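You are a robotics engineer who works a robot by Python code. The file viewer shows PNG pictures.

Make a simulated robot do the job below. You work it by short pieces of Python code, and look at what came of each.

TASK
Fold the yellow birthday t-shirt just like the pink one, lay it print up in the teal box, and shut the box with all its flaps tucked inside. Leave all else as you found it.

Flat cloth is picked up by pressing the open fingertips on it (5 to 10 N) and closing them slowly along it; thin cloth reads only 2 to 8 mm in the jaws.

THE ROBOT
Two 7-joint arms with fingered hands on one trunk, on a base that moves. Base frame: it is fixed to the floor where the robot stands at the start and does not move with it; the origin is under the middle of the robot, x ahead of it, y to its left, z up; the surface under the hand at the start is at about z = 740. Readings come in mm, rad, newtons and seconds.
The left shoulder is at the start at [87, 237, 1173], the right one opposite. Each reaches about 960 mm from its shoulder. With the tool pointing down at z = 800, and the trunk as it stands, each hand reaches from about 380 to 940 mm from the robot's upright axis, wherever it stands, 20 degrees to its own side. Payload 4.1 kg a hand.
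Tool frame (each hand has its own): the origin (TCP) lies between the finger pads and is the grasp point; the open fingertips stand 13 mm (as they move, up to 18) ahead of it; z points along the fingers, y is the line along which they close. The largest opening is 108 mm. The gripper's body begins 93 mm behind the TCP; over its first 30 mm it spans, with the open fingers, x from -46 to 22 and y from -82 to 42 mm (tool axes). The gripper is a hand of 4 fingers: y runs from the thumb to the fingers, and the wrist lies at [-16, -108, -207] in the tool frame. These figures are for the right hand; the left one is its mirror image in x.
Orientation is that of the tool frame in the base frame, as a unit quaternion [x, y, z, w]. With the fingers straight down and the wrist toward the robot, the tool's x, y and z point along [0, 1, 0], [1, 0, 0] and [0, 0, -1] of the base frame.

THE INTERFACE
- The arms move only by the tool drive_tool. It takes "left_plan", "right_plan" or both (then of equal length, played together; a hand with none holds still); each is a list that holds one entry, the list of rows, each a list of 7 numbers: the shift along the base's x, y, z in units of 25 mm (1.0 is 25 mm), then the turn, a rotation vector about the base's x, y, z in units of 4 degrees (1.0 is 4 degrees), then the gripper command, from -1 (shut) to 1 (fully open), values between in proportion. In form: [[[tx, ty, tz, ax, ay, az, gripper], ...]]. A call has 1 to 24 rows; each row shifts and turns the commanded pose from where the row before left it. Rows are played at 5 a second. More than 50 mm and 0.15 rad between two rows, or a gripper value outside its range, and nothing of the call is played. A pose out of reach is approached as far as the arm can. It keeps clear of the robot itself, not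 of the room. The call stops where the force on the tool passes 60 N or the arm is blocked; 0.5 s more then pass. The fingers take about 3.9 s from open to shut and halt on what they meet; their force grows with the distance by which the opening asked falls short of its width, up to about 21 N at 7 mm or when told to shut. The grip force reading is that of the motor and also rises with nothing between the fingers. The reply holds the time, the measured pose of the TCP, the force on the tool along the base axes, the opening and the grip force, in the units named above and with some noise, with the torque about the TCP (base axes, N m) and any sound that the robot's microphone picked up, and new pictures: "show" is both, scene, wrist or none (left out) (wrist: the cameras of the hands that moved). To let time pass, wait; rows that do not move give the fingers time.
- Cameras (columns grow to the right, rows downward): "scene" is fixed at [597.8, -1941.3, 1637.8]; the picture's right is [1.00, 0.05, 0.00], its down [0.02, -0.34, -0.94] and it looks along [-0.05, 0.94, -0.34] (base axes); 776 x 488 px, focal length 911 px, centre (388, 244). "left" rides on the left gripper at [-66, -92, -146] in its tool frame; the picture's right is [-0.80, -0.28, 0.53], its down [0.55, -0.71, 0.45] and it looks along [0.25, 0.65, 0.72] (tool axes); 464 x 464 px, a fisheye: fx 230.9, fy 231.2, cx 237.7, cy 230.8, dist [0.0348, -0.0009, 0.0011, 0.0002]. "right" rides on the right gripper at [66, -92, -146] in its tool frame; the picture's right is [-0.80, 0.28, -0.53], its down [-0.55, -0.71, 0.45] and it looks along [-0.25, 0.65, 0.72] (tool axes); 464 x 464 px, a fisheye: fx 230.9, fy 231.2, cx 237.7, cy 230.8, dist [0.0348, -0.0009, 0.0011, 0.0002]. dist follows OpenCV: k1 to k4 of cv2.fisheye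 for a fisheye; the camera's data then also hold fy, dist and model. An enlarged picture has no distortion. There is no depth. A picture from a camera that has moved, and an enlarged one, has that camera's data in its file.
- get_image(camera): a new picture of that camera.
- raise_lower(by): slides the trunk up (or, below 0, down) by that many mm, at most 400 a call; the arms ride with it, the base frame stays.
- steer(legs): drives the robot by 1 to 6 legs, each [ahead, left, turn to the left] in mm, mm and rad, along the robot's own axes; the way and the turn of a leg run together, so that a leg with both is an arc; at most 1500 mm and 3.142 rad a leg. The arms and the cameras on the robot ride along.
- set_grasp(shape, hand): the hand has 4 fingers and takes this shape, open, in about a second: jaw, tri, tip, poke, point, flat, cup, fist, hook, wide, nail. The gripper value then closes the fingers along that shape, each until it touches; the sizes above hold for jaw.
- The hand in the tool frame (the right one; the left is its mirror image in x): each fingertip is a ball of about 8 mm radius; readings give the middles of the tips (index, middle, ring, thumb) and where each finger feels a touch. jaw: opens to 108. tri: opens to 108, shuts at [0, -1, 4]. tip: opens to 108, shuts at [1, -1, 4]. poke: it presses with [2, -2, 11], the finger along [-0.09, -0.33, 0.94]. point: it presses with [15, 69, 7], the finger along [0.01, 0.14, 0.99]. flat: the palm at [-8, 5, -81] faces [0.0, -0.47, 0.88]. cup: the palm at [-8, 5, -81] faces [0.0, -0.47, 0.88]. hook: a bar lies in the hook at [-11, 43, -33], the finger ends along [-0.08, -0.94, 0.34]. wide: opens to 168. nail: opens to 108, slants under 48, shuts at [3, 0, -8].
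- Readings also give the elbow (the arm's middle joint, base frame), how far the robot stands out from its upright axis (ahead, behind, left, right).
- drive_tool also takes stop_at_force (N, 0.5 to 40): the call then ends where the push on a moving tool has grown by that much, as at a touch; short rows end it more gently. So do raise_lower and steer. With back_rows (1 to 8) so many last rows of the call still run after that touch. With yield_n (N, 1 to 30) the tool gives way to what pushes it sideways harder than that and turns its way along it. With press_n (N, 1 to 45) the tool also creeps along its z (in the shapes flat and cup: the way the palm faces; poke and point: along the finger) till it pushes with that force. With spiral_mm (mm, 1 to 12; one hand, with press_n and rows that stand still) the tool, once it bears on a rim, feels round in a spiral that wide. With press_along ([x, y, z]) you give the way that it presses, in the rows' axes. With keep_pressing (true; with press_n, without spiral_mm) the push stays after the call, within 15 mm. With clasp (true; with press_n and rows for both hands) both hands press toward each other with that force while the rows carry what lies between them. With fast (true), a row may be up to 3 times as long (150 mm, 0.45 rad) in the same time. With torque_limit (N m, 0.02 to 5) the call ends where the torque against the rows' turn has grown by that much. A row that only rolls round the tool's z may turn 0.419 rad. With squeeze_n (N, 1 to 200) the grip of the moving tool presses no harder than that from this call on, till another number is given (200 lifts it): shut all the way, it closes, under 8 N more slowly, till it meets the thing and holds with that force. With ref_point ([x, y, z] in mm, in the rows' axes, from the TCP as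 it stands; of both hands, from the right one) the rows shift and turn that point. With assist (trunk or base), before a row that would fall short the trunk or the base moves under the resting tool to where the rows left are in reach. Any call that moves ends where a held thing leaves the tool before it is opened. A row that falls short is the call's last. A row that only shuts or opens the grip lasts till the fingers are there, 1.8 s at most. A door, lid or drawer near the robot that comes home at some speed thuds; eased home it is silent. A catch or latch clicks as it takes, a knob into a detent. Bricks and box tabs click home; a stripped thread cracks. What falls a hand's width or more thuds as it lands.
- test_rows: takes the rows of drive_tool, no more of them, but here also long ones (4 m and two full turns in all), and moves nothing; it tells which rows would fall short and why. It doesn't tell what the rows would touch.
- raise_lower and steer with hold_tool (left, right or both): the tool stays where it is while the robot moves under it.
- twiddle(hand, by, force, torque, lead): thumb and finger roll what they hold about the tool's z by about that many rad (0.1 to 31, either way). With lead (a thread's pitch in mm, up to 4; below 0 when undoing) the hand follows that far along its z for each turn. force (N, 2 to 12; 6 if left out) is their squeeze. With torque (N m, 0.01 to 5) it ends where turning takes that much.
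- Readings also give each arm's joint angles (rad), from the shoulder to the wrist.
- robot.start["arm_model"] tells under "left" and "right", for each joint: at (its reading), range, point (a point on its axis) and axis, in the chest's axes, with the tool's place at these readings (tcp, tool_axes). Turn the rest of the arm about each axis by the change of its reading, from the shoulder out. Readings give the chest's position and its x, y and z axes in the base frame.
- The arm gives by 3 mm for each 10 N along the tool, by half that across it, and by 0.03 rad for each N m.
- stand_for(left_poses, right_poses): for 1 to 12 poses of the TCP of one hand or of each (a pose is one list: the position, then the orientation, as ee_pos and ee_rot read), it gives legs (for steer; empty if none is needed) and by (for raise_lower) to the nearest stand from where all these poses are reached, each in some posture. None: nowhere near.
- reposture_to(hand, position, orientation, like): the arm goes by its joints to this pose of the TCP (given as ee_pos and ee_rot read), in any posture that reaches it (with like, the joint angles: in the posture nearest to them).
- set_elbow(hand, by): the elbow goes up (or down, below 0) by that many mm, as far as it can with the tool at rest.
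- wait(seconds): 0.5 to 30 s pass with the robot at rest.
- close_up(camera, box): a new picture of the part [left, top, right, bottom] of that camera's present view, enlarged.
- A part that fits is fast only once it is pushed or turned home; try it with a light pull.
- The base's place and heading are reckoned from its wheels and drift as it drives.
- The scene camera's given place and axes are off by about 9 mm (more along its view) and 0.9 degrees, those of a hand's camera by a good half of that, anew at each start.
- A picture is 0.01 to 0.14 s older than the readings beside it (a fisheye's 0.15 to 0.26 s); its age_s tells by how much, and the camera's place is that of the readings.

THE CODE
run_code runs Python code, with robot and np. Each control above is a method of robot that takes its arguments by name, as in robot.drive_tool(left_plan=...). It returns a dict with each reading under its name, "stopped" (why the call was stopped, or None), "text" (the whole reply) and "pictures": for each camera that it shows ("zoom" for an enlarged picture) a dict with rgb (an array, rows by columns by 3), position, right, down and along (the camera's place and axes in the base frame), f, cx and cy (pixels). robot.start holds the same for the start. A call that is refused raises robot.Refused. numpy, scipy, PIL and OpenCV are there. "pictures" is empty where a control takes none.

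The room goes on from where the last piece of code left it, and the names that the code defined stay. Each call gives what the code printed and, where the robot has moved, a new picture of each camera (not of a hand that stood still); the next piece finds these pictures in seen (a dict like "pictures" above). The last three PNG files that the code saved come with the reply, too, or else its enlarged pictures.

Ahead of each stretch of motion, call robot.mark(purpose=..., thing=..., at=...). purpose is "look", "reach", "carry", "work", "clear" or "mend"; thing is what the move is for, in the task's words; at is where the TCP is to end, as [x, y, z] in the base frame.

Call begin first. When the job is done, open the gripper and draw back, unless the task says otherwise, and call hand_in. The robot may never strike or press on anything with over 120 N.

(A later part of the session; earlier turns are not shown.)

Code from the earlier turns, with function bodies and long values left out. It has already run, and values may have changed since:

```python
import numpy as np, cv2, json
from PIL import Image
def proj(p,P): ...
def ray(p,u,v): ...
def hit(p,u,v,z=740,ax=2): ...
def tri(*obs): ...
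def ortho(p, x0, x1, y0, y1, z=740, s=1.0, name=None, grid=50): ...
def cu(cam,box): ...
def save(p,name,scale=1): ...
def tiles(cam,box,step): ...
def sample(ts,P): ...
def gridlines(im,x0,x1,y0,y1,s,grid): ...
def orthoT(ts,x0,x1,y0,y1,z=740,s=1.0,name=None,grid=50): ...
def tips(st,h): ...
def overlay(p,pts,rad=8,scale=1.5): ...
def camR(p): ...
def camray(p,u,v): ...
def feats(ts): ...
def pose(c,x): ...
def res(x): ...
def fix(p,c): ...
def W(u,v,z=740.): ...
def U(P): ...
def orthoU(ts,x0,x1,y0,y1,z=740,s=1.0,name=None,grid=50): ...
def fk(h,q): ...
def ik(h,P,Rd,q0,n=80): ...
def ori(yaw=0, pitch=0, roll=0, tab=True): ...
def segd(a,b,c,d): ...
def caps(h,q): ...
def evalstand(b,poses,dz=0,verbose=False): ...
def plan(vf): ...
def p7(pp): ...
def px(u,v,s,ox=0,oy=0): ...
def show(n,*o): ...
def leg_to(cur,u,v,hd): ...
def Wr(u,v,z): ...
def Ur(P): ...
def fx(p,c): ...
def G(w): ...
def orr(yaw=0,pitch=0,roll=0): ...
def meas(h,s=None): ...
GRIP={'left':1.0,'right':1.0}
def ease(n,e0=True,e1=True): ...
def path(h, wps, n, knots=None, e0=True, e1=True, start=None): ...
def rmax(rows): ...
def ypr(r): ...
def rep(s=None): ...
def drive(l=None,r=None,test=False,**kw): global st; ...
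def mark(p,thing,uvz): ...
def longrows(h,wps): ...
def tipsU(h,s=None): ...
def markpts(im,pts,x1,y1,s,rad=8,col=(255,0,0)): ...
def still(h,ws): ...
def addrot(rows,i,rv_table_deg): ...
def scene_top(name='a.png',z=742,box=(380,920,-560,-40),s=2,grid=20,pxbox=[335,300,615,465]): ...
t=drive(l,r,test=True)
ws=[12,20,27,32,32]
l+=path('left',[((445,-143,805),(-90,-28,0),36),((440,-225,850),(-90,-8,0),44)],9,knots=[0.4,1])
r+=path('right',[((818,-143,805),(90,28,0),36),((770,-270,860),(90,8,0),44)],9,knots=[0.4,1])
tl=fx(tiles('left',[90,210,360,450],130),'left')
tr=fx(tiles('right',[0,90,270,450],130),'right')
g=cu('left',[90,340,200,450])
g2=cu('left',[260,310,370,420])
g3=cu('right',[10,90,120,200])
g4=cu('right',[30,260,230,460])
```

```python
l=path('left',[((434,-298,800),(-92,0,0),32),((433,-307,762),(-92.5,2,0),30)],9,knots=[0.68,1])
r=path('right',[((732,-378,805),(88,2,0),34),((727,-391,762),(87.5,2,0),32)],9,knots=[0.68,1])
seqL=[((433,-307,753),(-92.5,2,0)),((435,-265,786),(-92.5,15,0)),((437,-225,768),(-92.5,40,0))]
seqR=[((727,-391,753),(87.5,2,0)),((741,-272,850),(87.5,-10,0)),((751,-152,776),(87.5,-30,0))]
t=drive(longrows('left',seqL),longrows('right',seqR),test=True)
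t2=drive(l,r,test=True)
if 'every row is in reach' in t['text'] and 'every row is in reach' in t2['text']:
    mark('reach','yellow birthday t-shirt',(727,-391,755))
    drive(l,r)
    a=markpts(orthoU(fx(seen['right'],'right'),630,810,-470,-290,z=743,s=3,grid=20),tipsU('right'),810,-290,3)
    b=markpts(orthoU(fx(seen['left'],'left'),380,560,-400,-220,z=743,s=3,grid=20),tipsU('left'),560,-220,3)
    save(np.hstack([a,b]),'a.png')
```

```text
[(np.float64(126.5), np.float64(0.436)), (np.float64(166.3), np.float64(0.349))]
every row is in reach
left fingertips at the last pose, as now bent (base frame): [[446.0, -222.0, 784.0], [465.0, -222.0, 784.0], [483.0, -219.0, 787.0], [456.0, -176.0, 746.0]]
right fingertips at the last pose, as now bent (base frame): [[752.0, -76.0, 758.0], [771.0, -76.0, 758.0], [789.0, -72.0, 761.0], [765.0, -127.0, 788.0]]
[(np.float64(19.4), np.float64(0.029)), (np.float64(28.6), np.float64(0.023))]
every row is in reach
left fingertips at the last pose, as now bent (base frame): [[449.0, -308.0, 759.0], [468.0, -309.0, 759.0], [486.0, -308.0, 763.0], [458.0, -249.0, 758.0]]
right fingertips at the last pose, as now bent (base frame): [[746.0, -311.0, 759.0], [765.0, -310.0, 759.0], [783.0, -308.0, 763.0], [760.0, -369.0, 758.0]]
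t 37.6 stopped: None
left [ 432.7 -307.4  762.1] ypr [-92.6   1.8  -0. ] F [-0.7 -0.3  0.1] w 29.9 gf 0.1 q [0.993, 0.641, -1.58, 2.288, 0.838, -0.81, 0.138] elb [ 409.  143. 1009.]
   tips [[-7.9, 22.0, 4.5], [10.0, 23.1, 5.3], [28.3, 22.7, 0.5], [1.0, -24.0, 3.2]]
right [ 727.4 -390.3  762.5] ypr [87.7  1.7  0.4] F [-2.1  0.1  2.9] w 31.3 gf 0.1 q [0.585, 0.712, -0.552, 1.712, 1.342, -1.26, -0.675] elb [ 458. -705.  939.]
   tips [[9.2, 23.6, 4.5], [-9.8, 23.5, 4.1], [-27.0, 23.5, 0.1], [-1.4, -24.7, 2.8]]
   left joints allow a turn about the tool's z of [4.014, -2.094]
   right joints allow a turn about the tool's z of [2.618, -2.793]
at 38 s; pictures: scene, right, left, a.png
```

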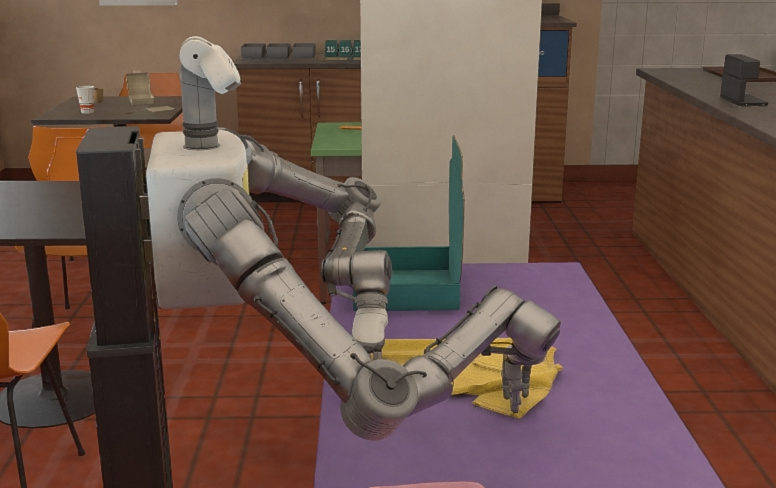

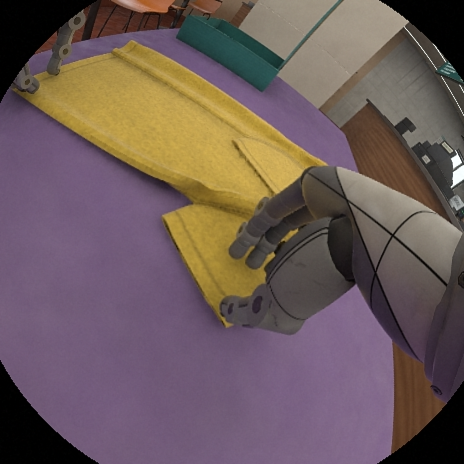

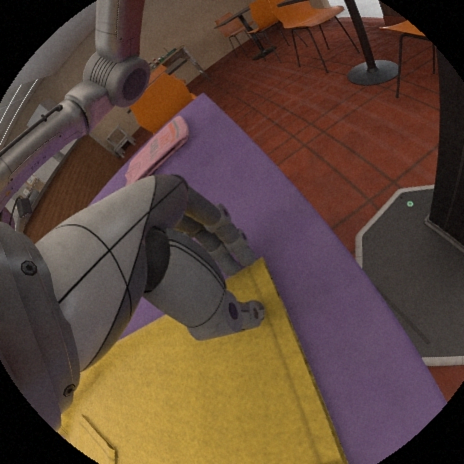

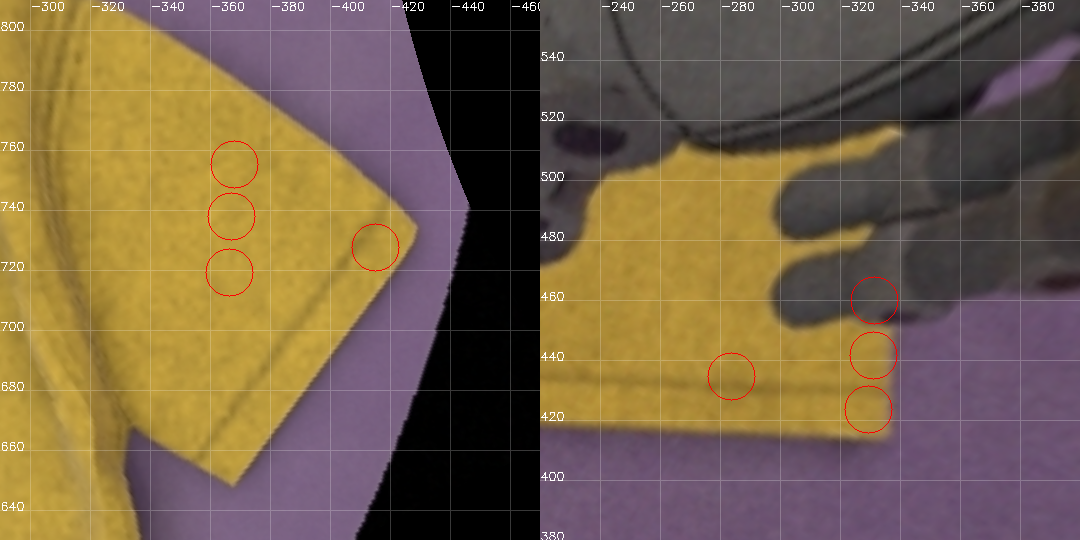

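```python
l=path('left',[((433,-307,754.5),(-92.5,2.5,0),None)],2)
r=path('right',[((728,-388,754.5),(87.5,2.5,0),None)],2)
drive(l,r)
ws=[None]*5+list(np.linspace(26,0,7))+[0,0]
mark('work','yellow birthday t-shirt',(728,-388,752))
drive(still('left',ws),still('right',ws),press_n=8)
def pinchview(name='b.png'):
    g=cu('right',[180,210,310,340]);g2=cu('left',[180,210,310,340]);save(np.hstack([g['rgb'],g2['rgb']]),name,1.6)
pinchview()
```

```text
t 38.5 stopped: None
left [ 433.  -307.4  755.6] ypr [-92.2   2.7  -0.1] F [0.3 0.5 2.2] w 30.2 gf 0.1 q [0.972, 0.644, -1.58, 2.274, 0.822, -0.791, 0.127] elb [ 403.  146. 1003.]
   tips [[-7.9, 22.0, 4.5], [10.0, 23.1, 5.3], [28.3, 22.7, 0.5], [2.4, -24.1, 2.7]]
right [ 728.1 -386.8  755.4] ypr [87.6  2.6 -0.2] F [-1.5  0.7  5.4] w 31.6 gf 0.0 q [0.576, 0.702, -0.553, 1.7, 1.335, -1.237, -0.696] elb [ 455. -702.  934.]
   tips [[9.2, 23.6, 4.5], [-9.8, 23.5, 4.1], [-27.0, 23.5, 0.1], [-1.4, -24.7, 2.8]]
   left joints allow a turn about the tool's z of [4.014, -2.094]
   right joints allow a turn about the tool's z of [2.618, -2.793]
t 43.0 stopped: None
left [ 432.6 -308.5  752. ] ypr [-92.3   3.2   0.1] F [ 0.4 -0.7  9. ] w 8.7 gf 20.7 q [0.963, 0.642, -1.583, 2.265, 0.819, -0.777, 0.119] elb [ 401.  146. 1000.]
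   tips [[-9.2, 11.1, 3.1], [9.0, 10.3, 3.5], [26.7, 7.1, 0.3], [-1.7, -4.1, 1.0]]
right [ 727.7 -386.6  752.1] ypr [87.6  2.7 -0.2] F [-1.6  1.4  8.7] w 7.5 gf 20.9 q [0.572, 0.698, -0.555, 1.693, 1.337, -1.232, -0.705] elb [ 454. -701.  933.]
   tips [[8.1, 9.5, 3.0], [-10.0, 6.2, 1.4], [-27.7, 6.7, -0.3], [1.6, -3.2, -0.3]]
   left_mean force [0.55, -0.15, 7.04]
   right_mean force [-1.53, 1.38, 7.2]
   left joints allow a turn about the tool's z of [4.014, -2.094]
   right joints allow a turn about the tool's z of [2.618, -2.793]
at 44 s; pictures: scene, right, left, b.png
```

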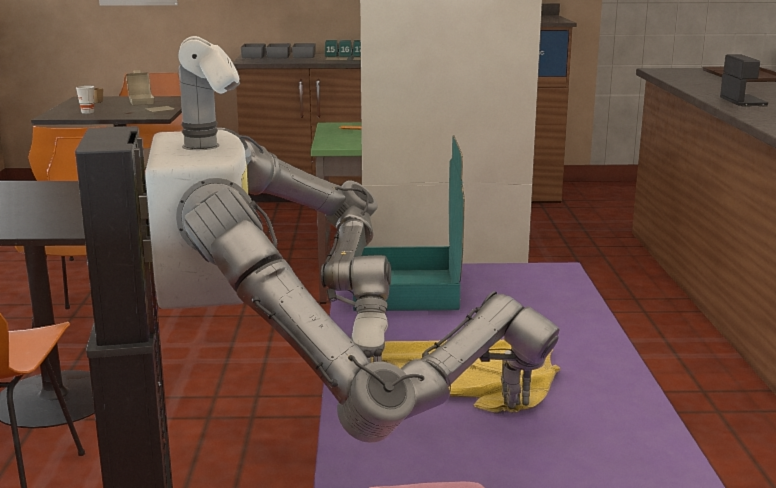

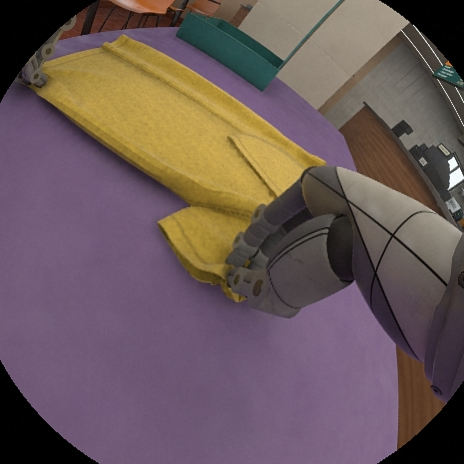

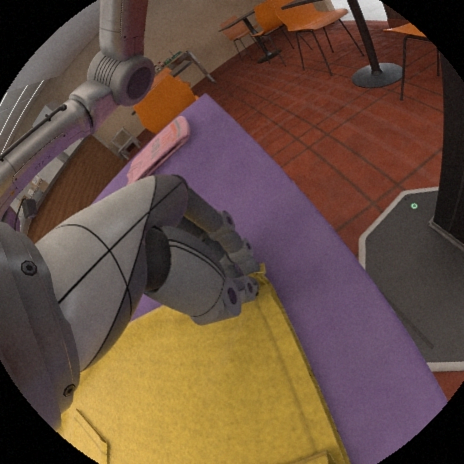

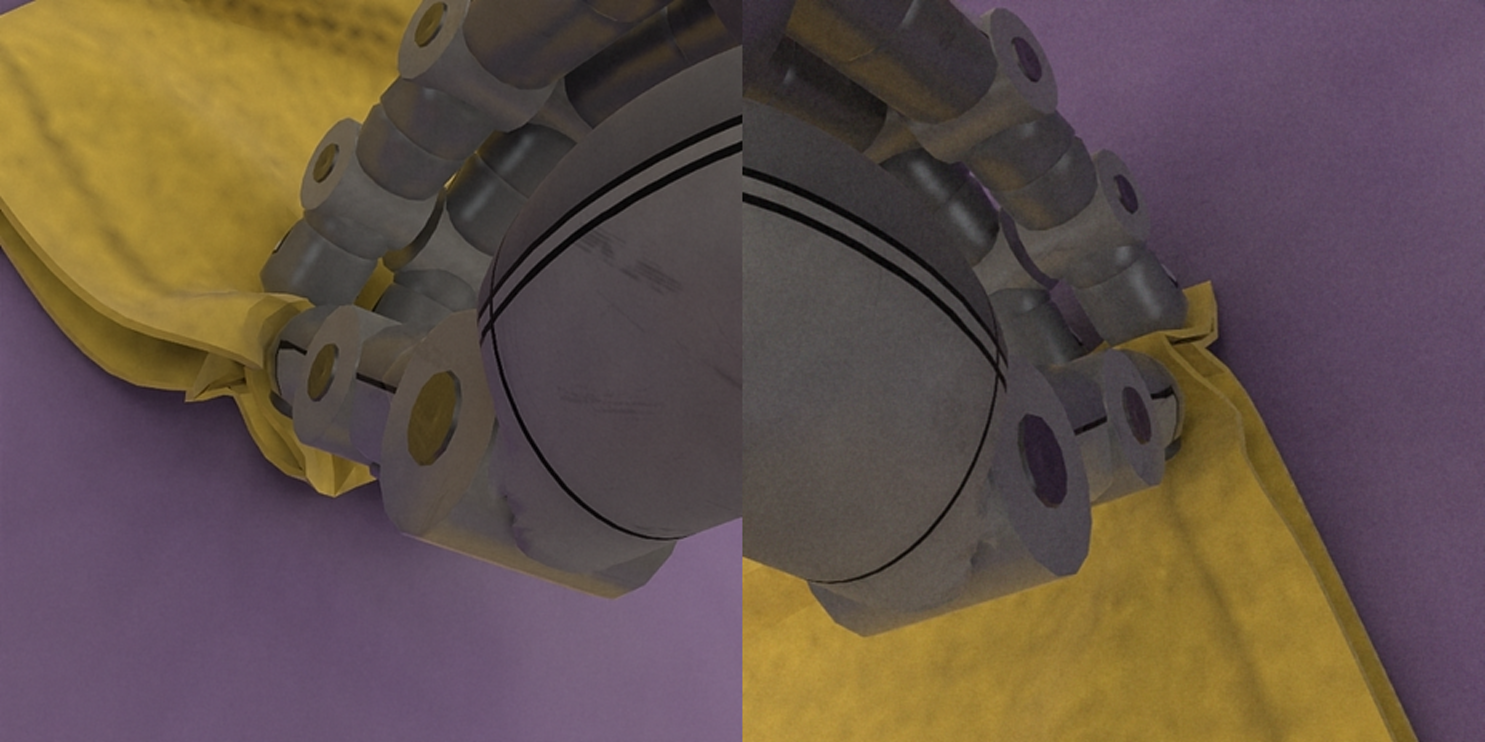

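```python
a,_=scene_top()
tr=fx(tiles('right',[20,20,330,300],130),'right'); orthoU(tr,380,920,-500,-20,z=744,s=2,name='b.png',grid=20)
tl=fx(tiles('left',[60,270,370,464],130),'left'); orthoU(tl,380,920,-500,-20,z=744,s=2,name='c.png',grid=20)
```

```text
at 45 s; pictures: a.png, b.png, c.png
```

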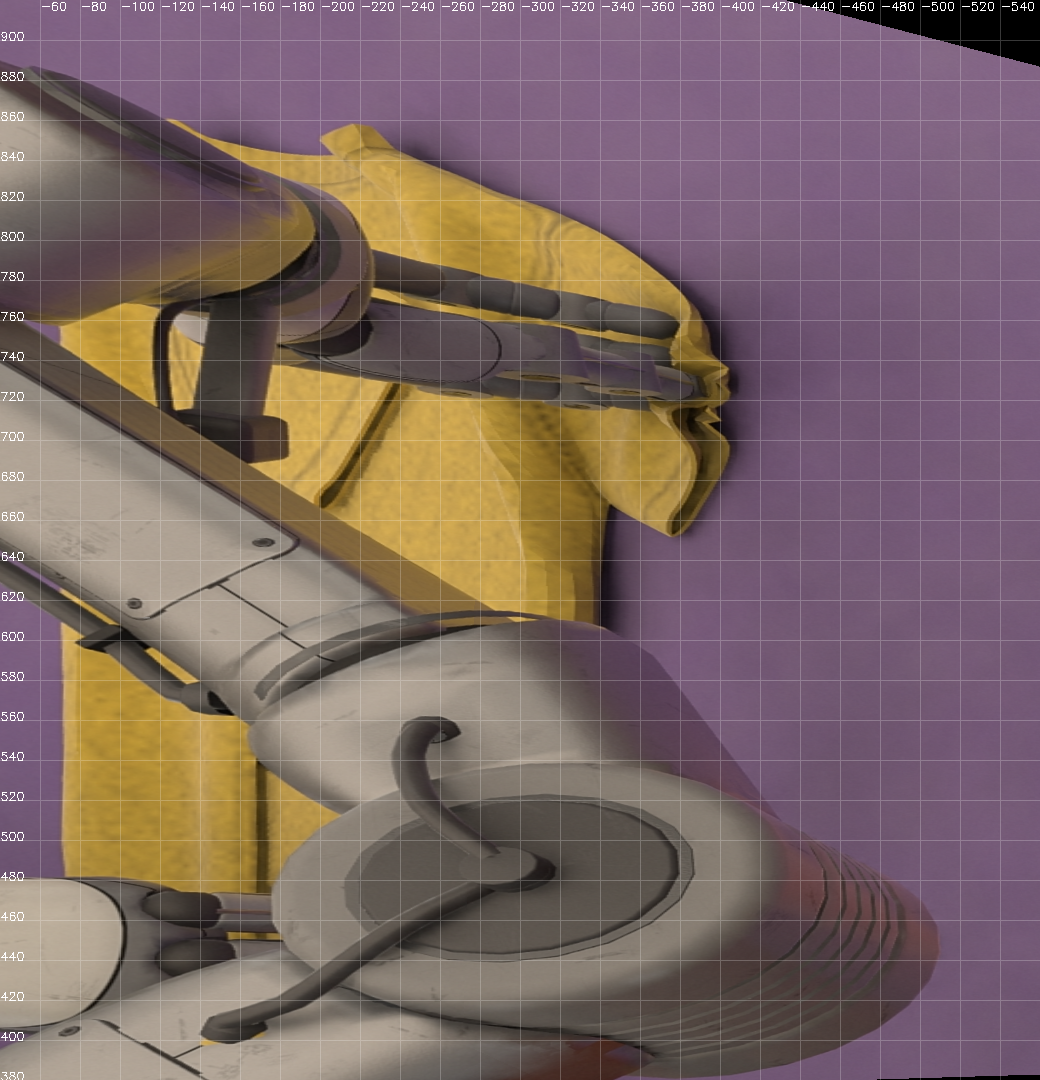

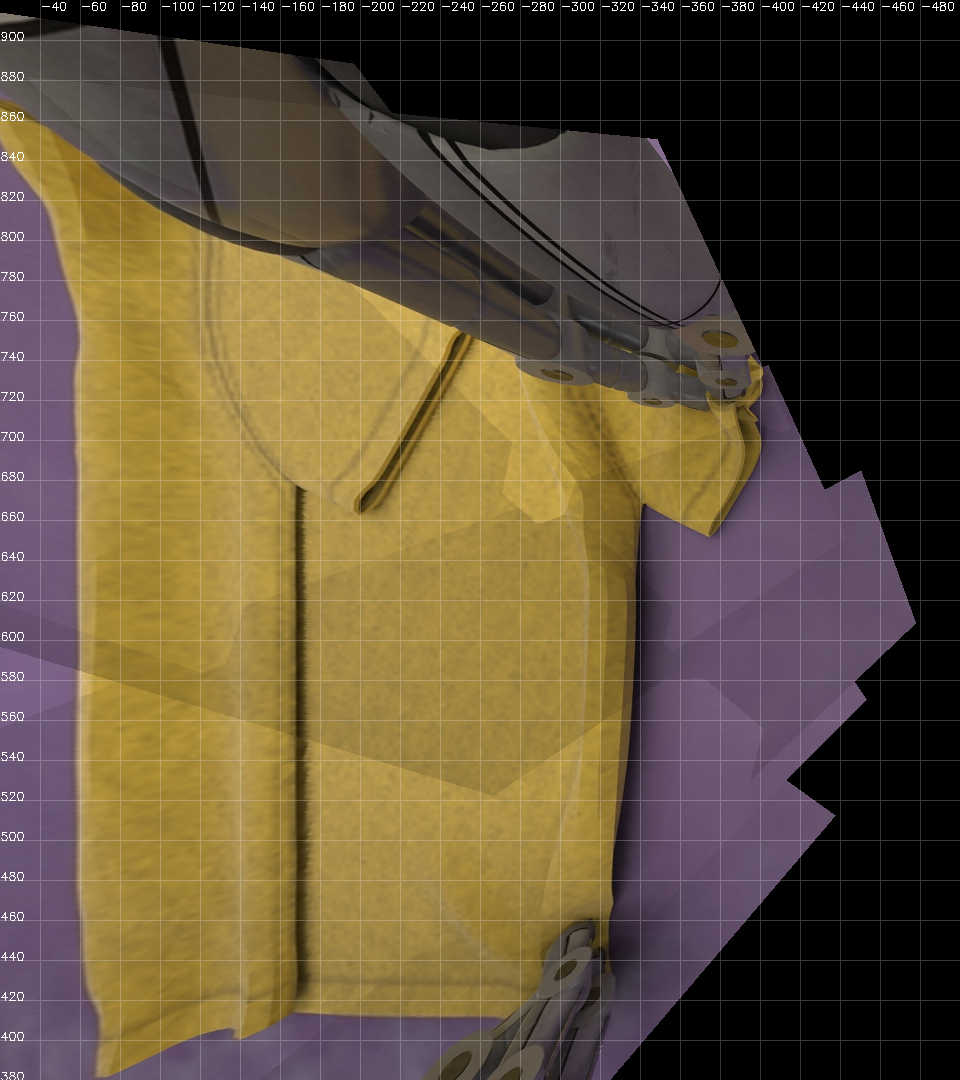

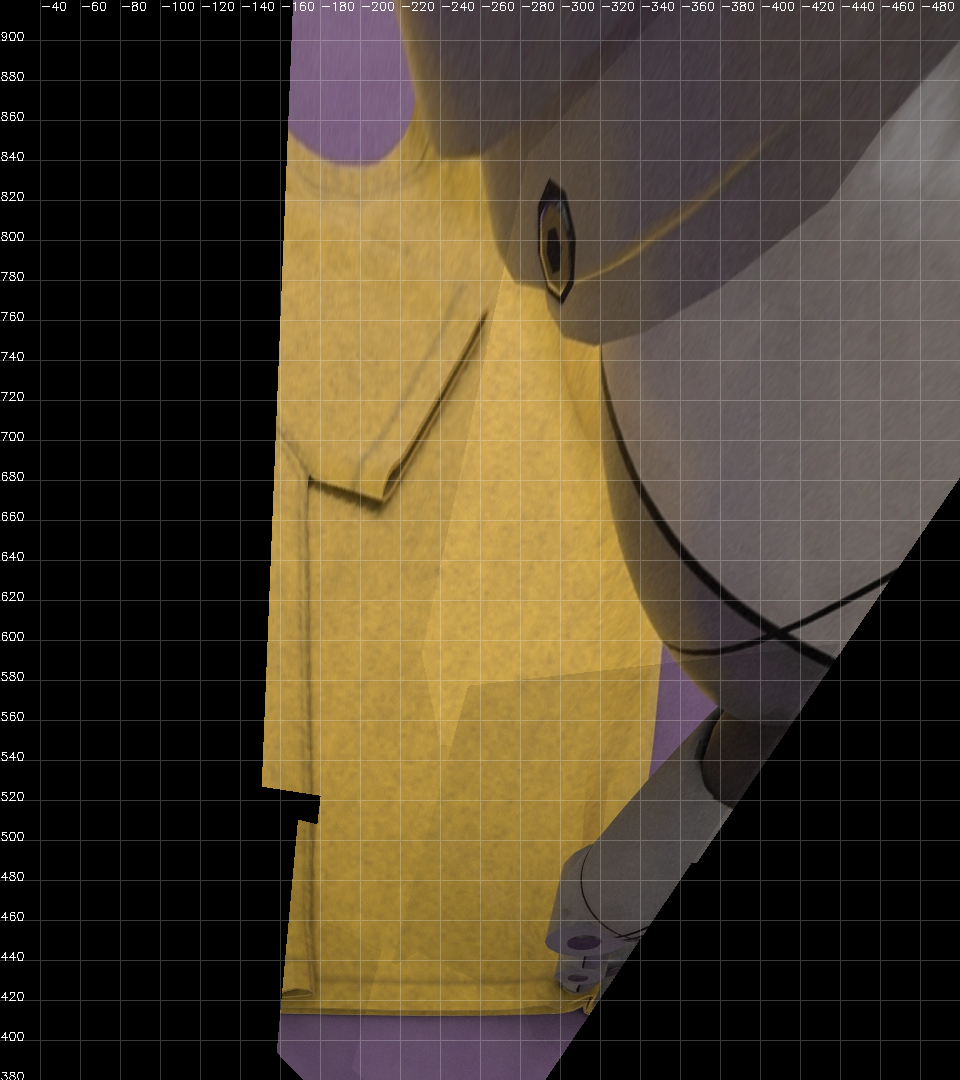

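```python
kn=[0.2,0.42,0.6,0.8,1]
l=path('left',[((433.5,-304,768),(-92.5,4,0),None),((434.5,-290,782),(-92.5,10,0),None),((435,-272,786),(-92,20,0),None),((436,-255,780),(-92,30,0),None),((436,-242,770),(-92,38,0),None)],18,knots=kn)
r=path('right',[((737,-378,790),(87.5,5,0),None),((741,-336,834),(87.5,0,0),None),((743,-280,847),(88,-10,0),None),((745,-220,824),(88,-20,0),None),((746,-167,778),(88,-30,0),None)],18,knots=kn)
mark('work','yellow birthday t-shirt',(746,-167,778))
t=drive(l,r,test=True)
if 'every row is in reach' in t['text']: drive(l,r)
a,_=scene_top()
save(cu('scene',[330,280,630,470]),'c.png',1.6)
g=cu('right',[130,170,330,370]);g2=cu('left',[150,170,350,370]);save(np.hstack([g['rgb'],g2['rgb']]),'b.png',1.6)
```

```text
[(np.float64(6.6), np.float64(0.059)), (np.float64(21.6), np.float64(0.059))]
every row is in reach
left fingertips at the last pose, as now bent (base frame): [[447.0, -222.0, 769.0], [466.0, -221.0, 768.0], [482.0, -216.0, 769.0], [453.0, -210.0, 762.0]]
right fingertips at the last pose, as now bent (base frame): [[750.0, -109.0, 767.0], [768.0, -112.0, 771.0], [785.0, -109.0, 772.0], [757.0, -118.0, 776.0]]
t 49.4 stopped: None
left [ 436.2 -238.8  765.2] ypr [-92.   37.7  -0.2] F [ 2.8  2.1 -0.5] w 4.9 gf 21.2 q [1.306, 0.836, -2.243, 2.147, 1.075, 0.522, -0.25] elb [ 418.  189. 1128.]
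   tips [[-9.5, 11.1, 3.7], [11.0, 9.3, 3.0], [27.1, 5.8, -0.2], [-1.7, -4.1, 1.0]]
right [ 746.  -167.1  775.7] ypr [ 88.  -30.3  -0.1] F [-0.4  2.1  3.1] w 4.3 gf 20.8 q [1.147, 0.161, -1.007, 1.08, 1.077, -1.487, -0.346] elb [ 550. -431. 1021.]
   tips [[9.6, 10.6, 3.1], [-11.3, 5.0, 2.4], [-26.5, 4.8, -0.1], [2.9, -0.1, 0.4]]
   left joints allow a turn about the tool's z of [2.967, -0.349]
   right joints allow a turn about the tool's z of [2.094, -0.349]
at 50 s; pictures: scene, right, left, a.png, c.png, b.png
```

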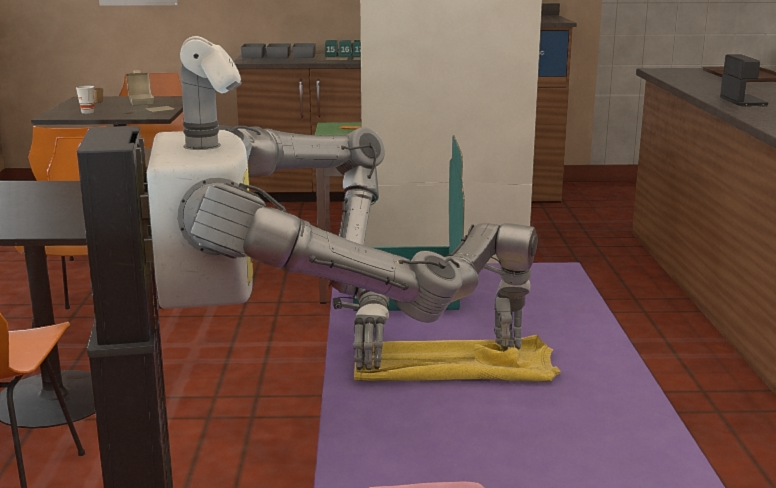

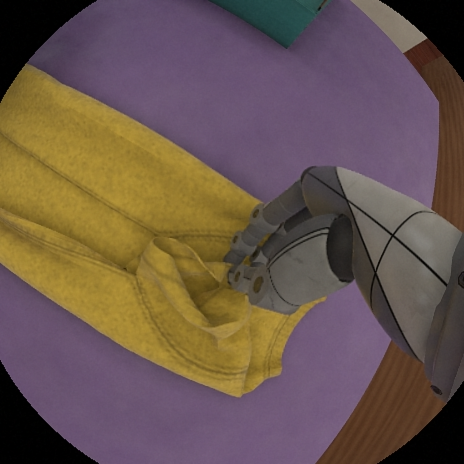

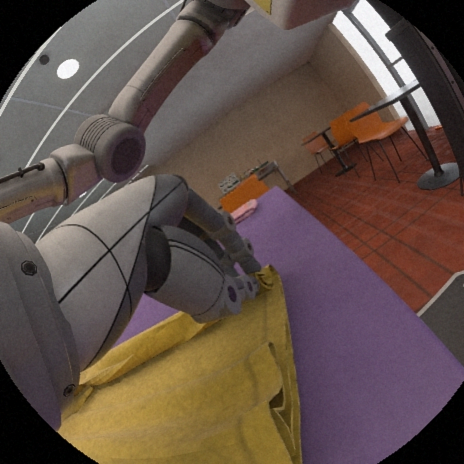

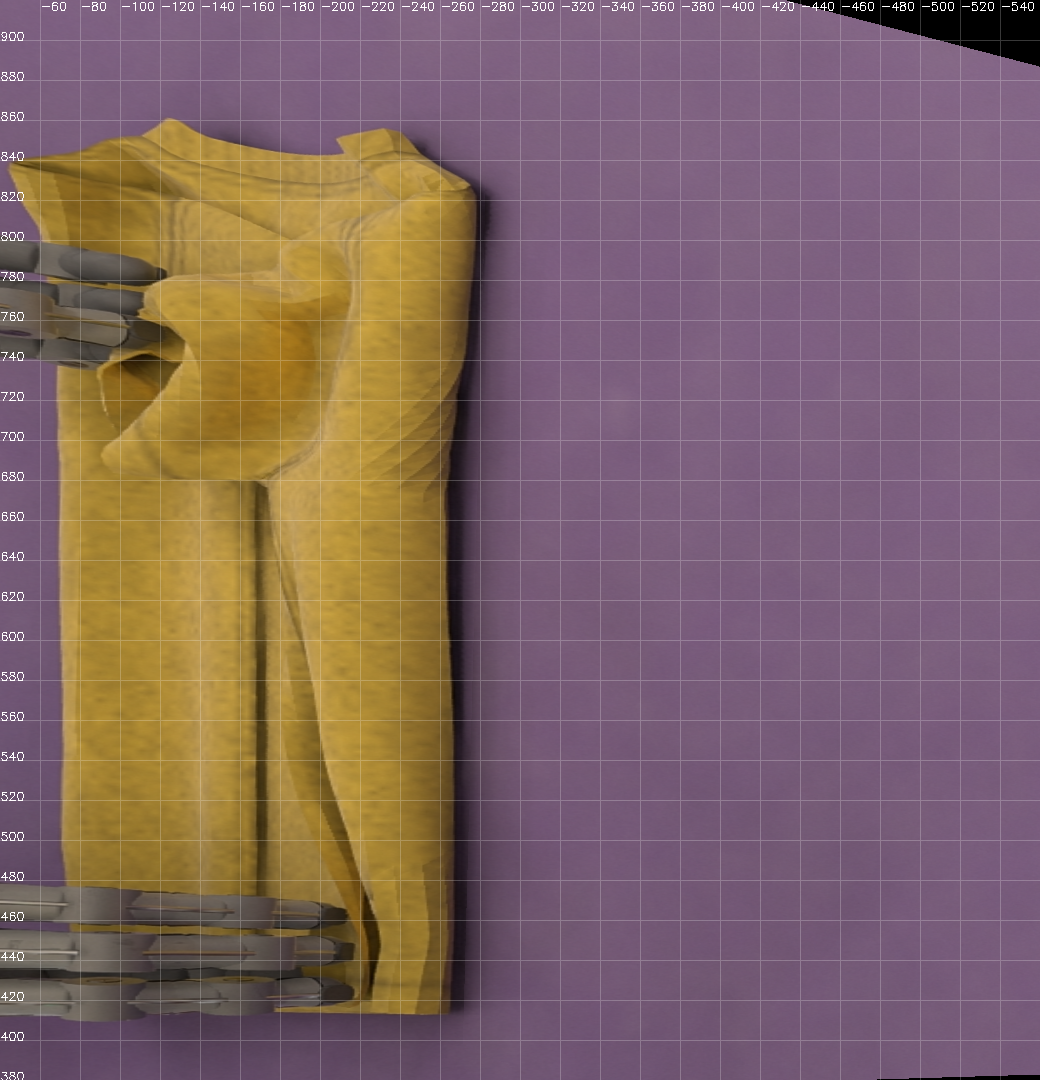

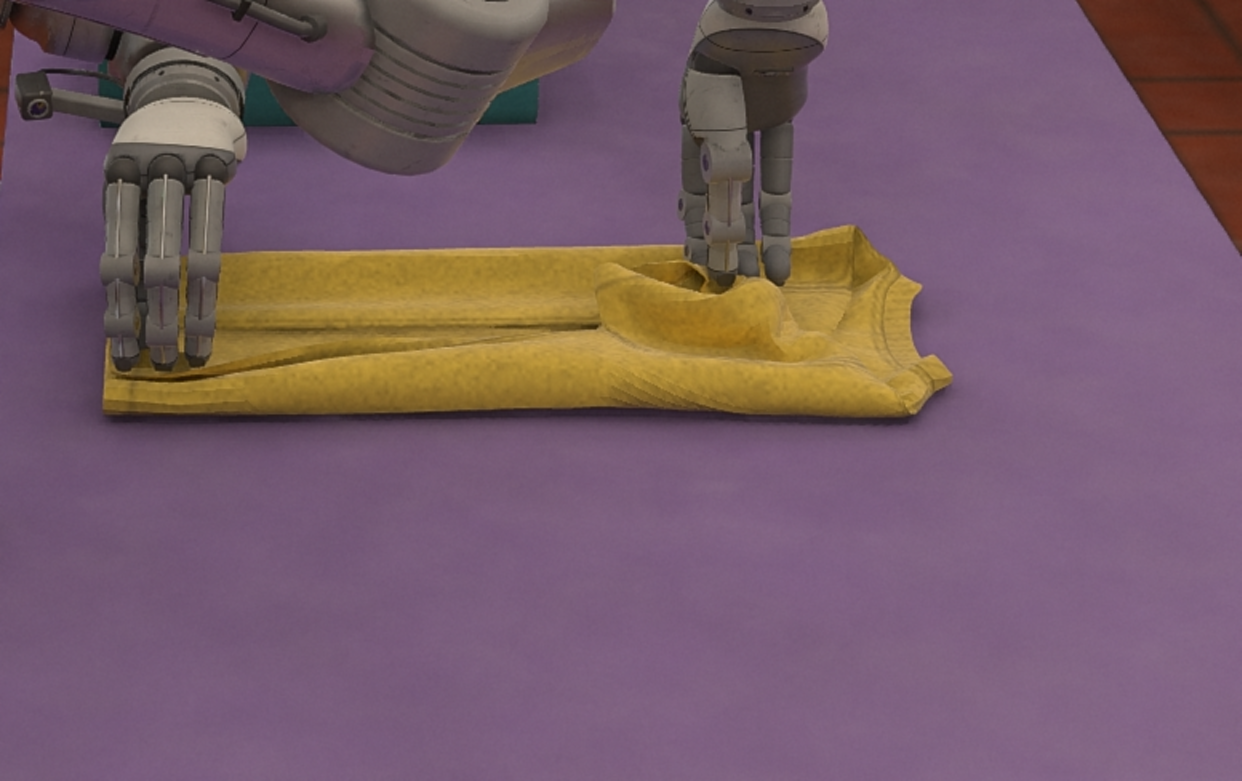

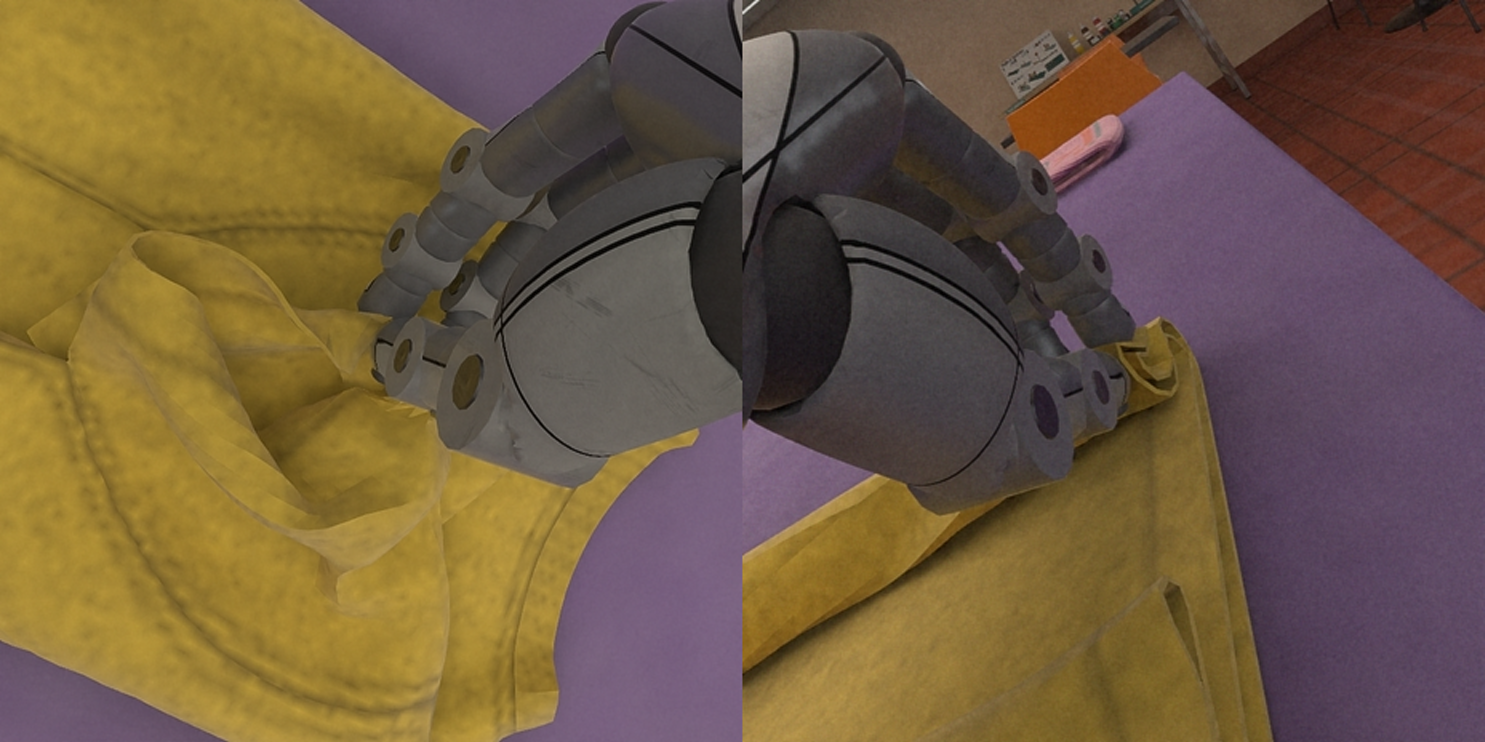

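```python
mark('clear','yellow birthday t-shirt',(750,-125,850))
ws=[12,19,24]
l=still('left',ws);r=still('right',ws)
GRIP['left']=GRIP['right']=G(24)
l+=path('left',[((437,-215,774),(-92,36,0),28),((442,-185,795),(-90,28,0),32),((465,-150,860),(-75,12,0),40)],12,knots=[0.3,0.55,1])
r+=path('right',[((747,-140,779),(88,-27,0),28),((750,-122,800),(86,-20,0),32),((765,-175,875),(70,-5,0),40)],12,knots=[0.3,0.55,1])
t=drive(l,r,test=True)
if 'every row is in reach' in t['text']: drive(l,r)
a,_=scene_top()
save(cu('scene',[330,280,630,470]),'c.png',1.6)
```

```text
[(np.float64(17.5), np.float64(0.082)), (np.float64(23.3), np.float64(0.082))]
every row is in reach
left fingertips at the last pose, as now bent (base frame): [[473.0, -135.0, 858.0], [490.0, -127.0, 859.0], [505.0, -118.0, 861.0], [474.0, -119.0, 858.0]]
right fingertips at the last pose, as now bent (base frame): [[772.0, -110.0, 870.0], [790.0, -121.0, 872.0], [806.0, -125.0, 874.0], [775.0, -122.0, 875.0]]
t 54.1 stopped: None
left [ 465.3 -150.2  859.9] ypr [-75.1  11.9   0.2] F [ 1.2  0.8 -0.6] w 36.8 gf 0.1 q [1.014, 1.244, -1.503, 2.51, 0.955, -0.454, 0.145] elb [ 285.  288. 1136.]
   tips [[-8.7, 27.9, 4.2], [9.2, 28.7, 5.3], [28.6, 28.2, 1.0], [2.3, -28.2, 3.7]]
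right [ 765.2 -175.   874.3] ypr [69.9 -4.7  0. ] F [-1.1  2.8  0.7] w 39.4 gf 0.0 q [0.99, 0.372, -0.74, 1.539, 0.99, -1.361, -0.005] elb [ 549. -531.  994.]
   tips [[8.9, 27.1, 4.5], [-9.5, 28.3, 5.4], [-28.3, 28.3, 1.5], [-2.5, -28.3, 3.2]]
   left joints allow a turn about the tool's z of [0.175, 0.0]
   right joints allow a turn about the tool's z of [1.745, -1.222]
at 54 s; pictures: scene, right, left, a.png, c.png
```

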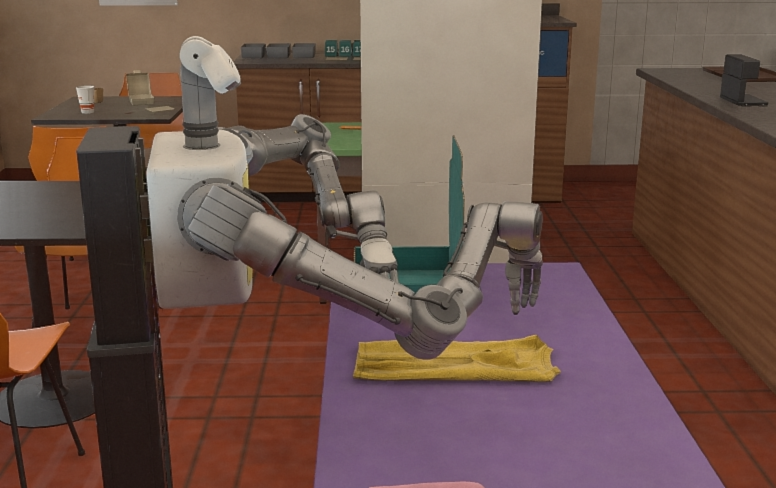

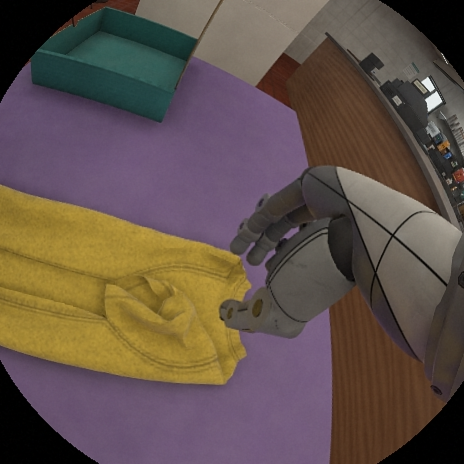

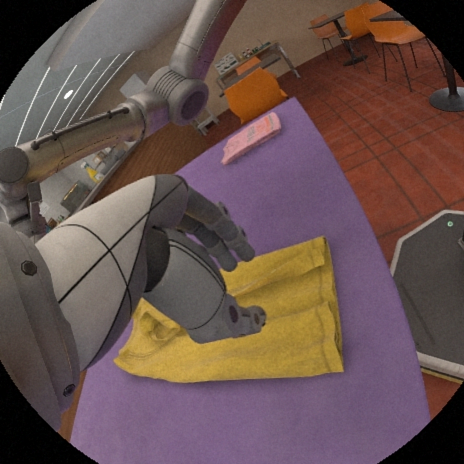

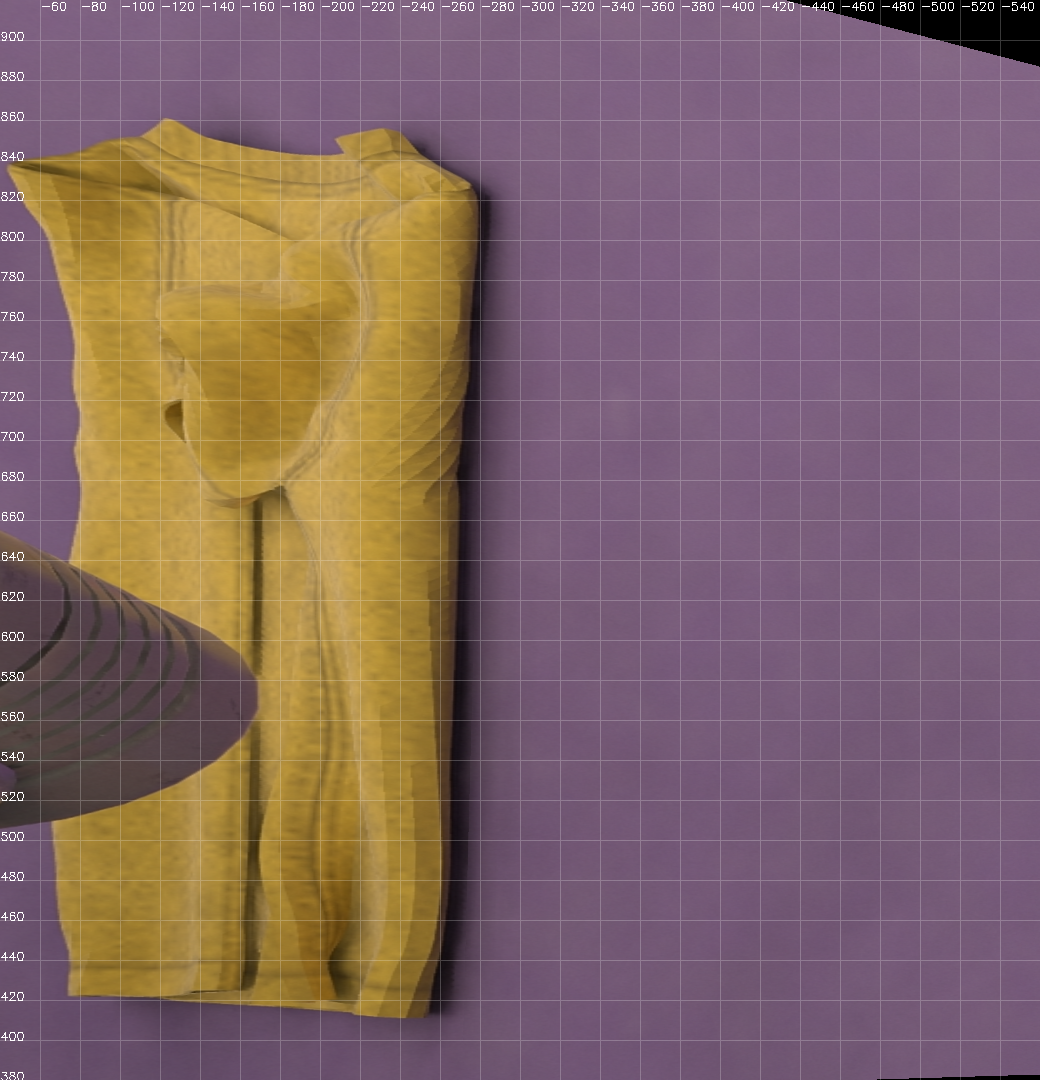

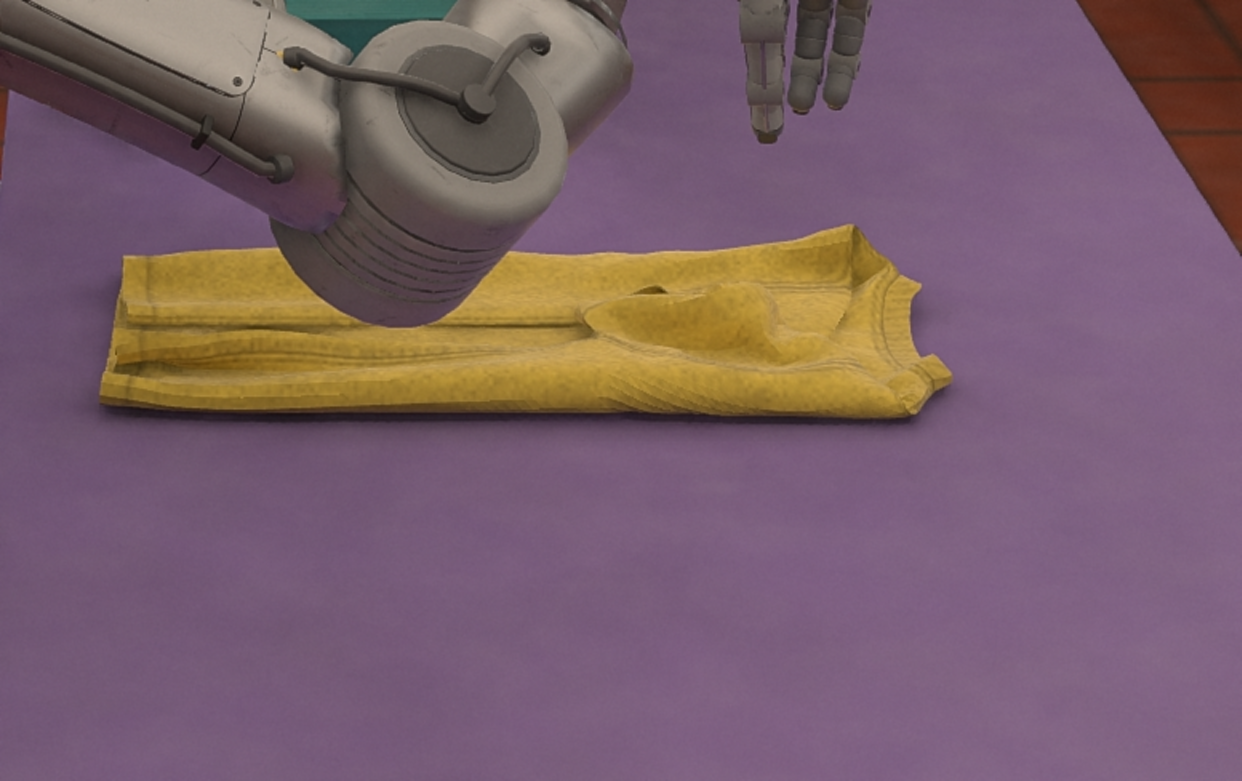

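```python
tr=fx(tiles('right',[0,180,270,400],120),'right'); orthoU(tr,380,920,-340,-20,z=750,s=2,name='a.png',grid=20)
tl=fx(tiles('left',[100,230,360,400],120),'left'); b=orthoU(tl,380,920,-340,-20,z=750,s=2,grid=20)
save(np.hstack([np.array(Image.open('a.png')),b]),'a.png')
sv1=cu('right',[95,245,215,365]);sv2=cu('left',[110,290,200,380]);save(np.hstack([sv1['rgb'],sv2['rgb']]),'b.png',1.7)
sv3=cu('scene',[455,325,575,400]);save(sv3,'c.png',1.6)
```

```text
at 54 s; pictures: a.png, b.png, c.png
```

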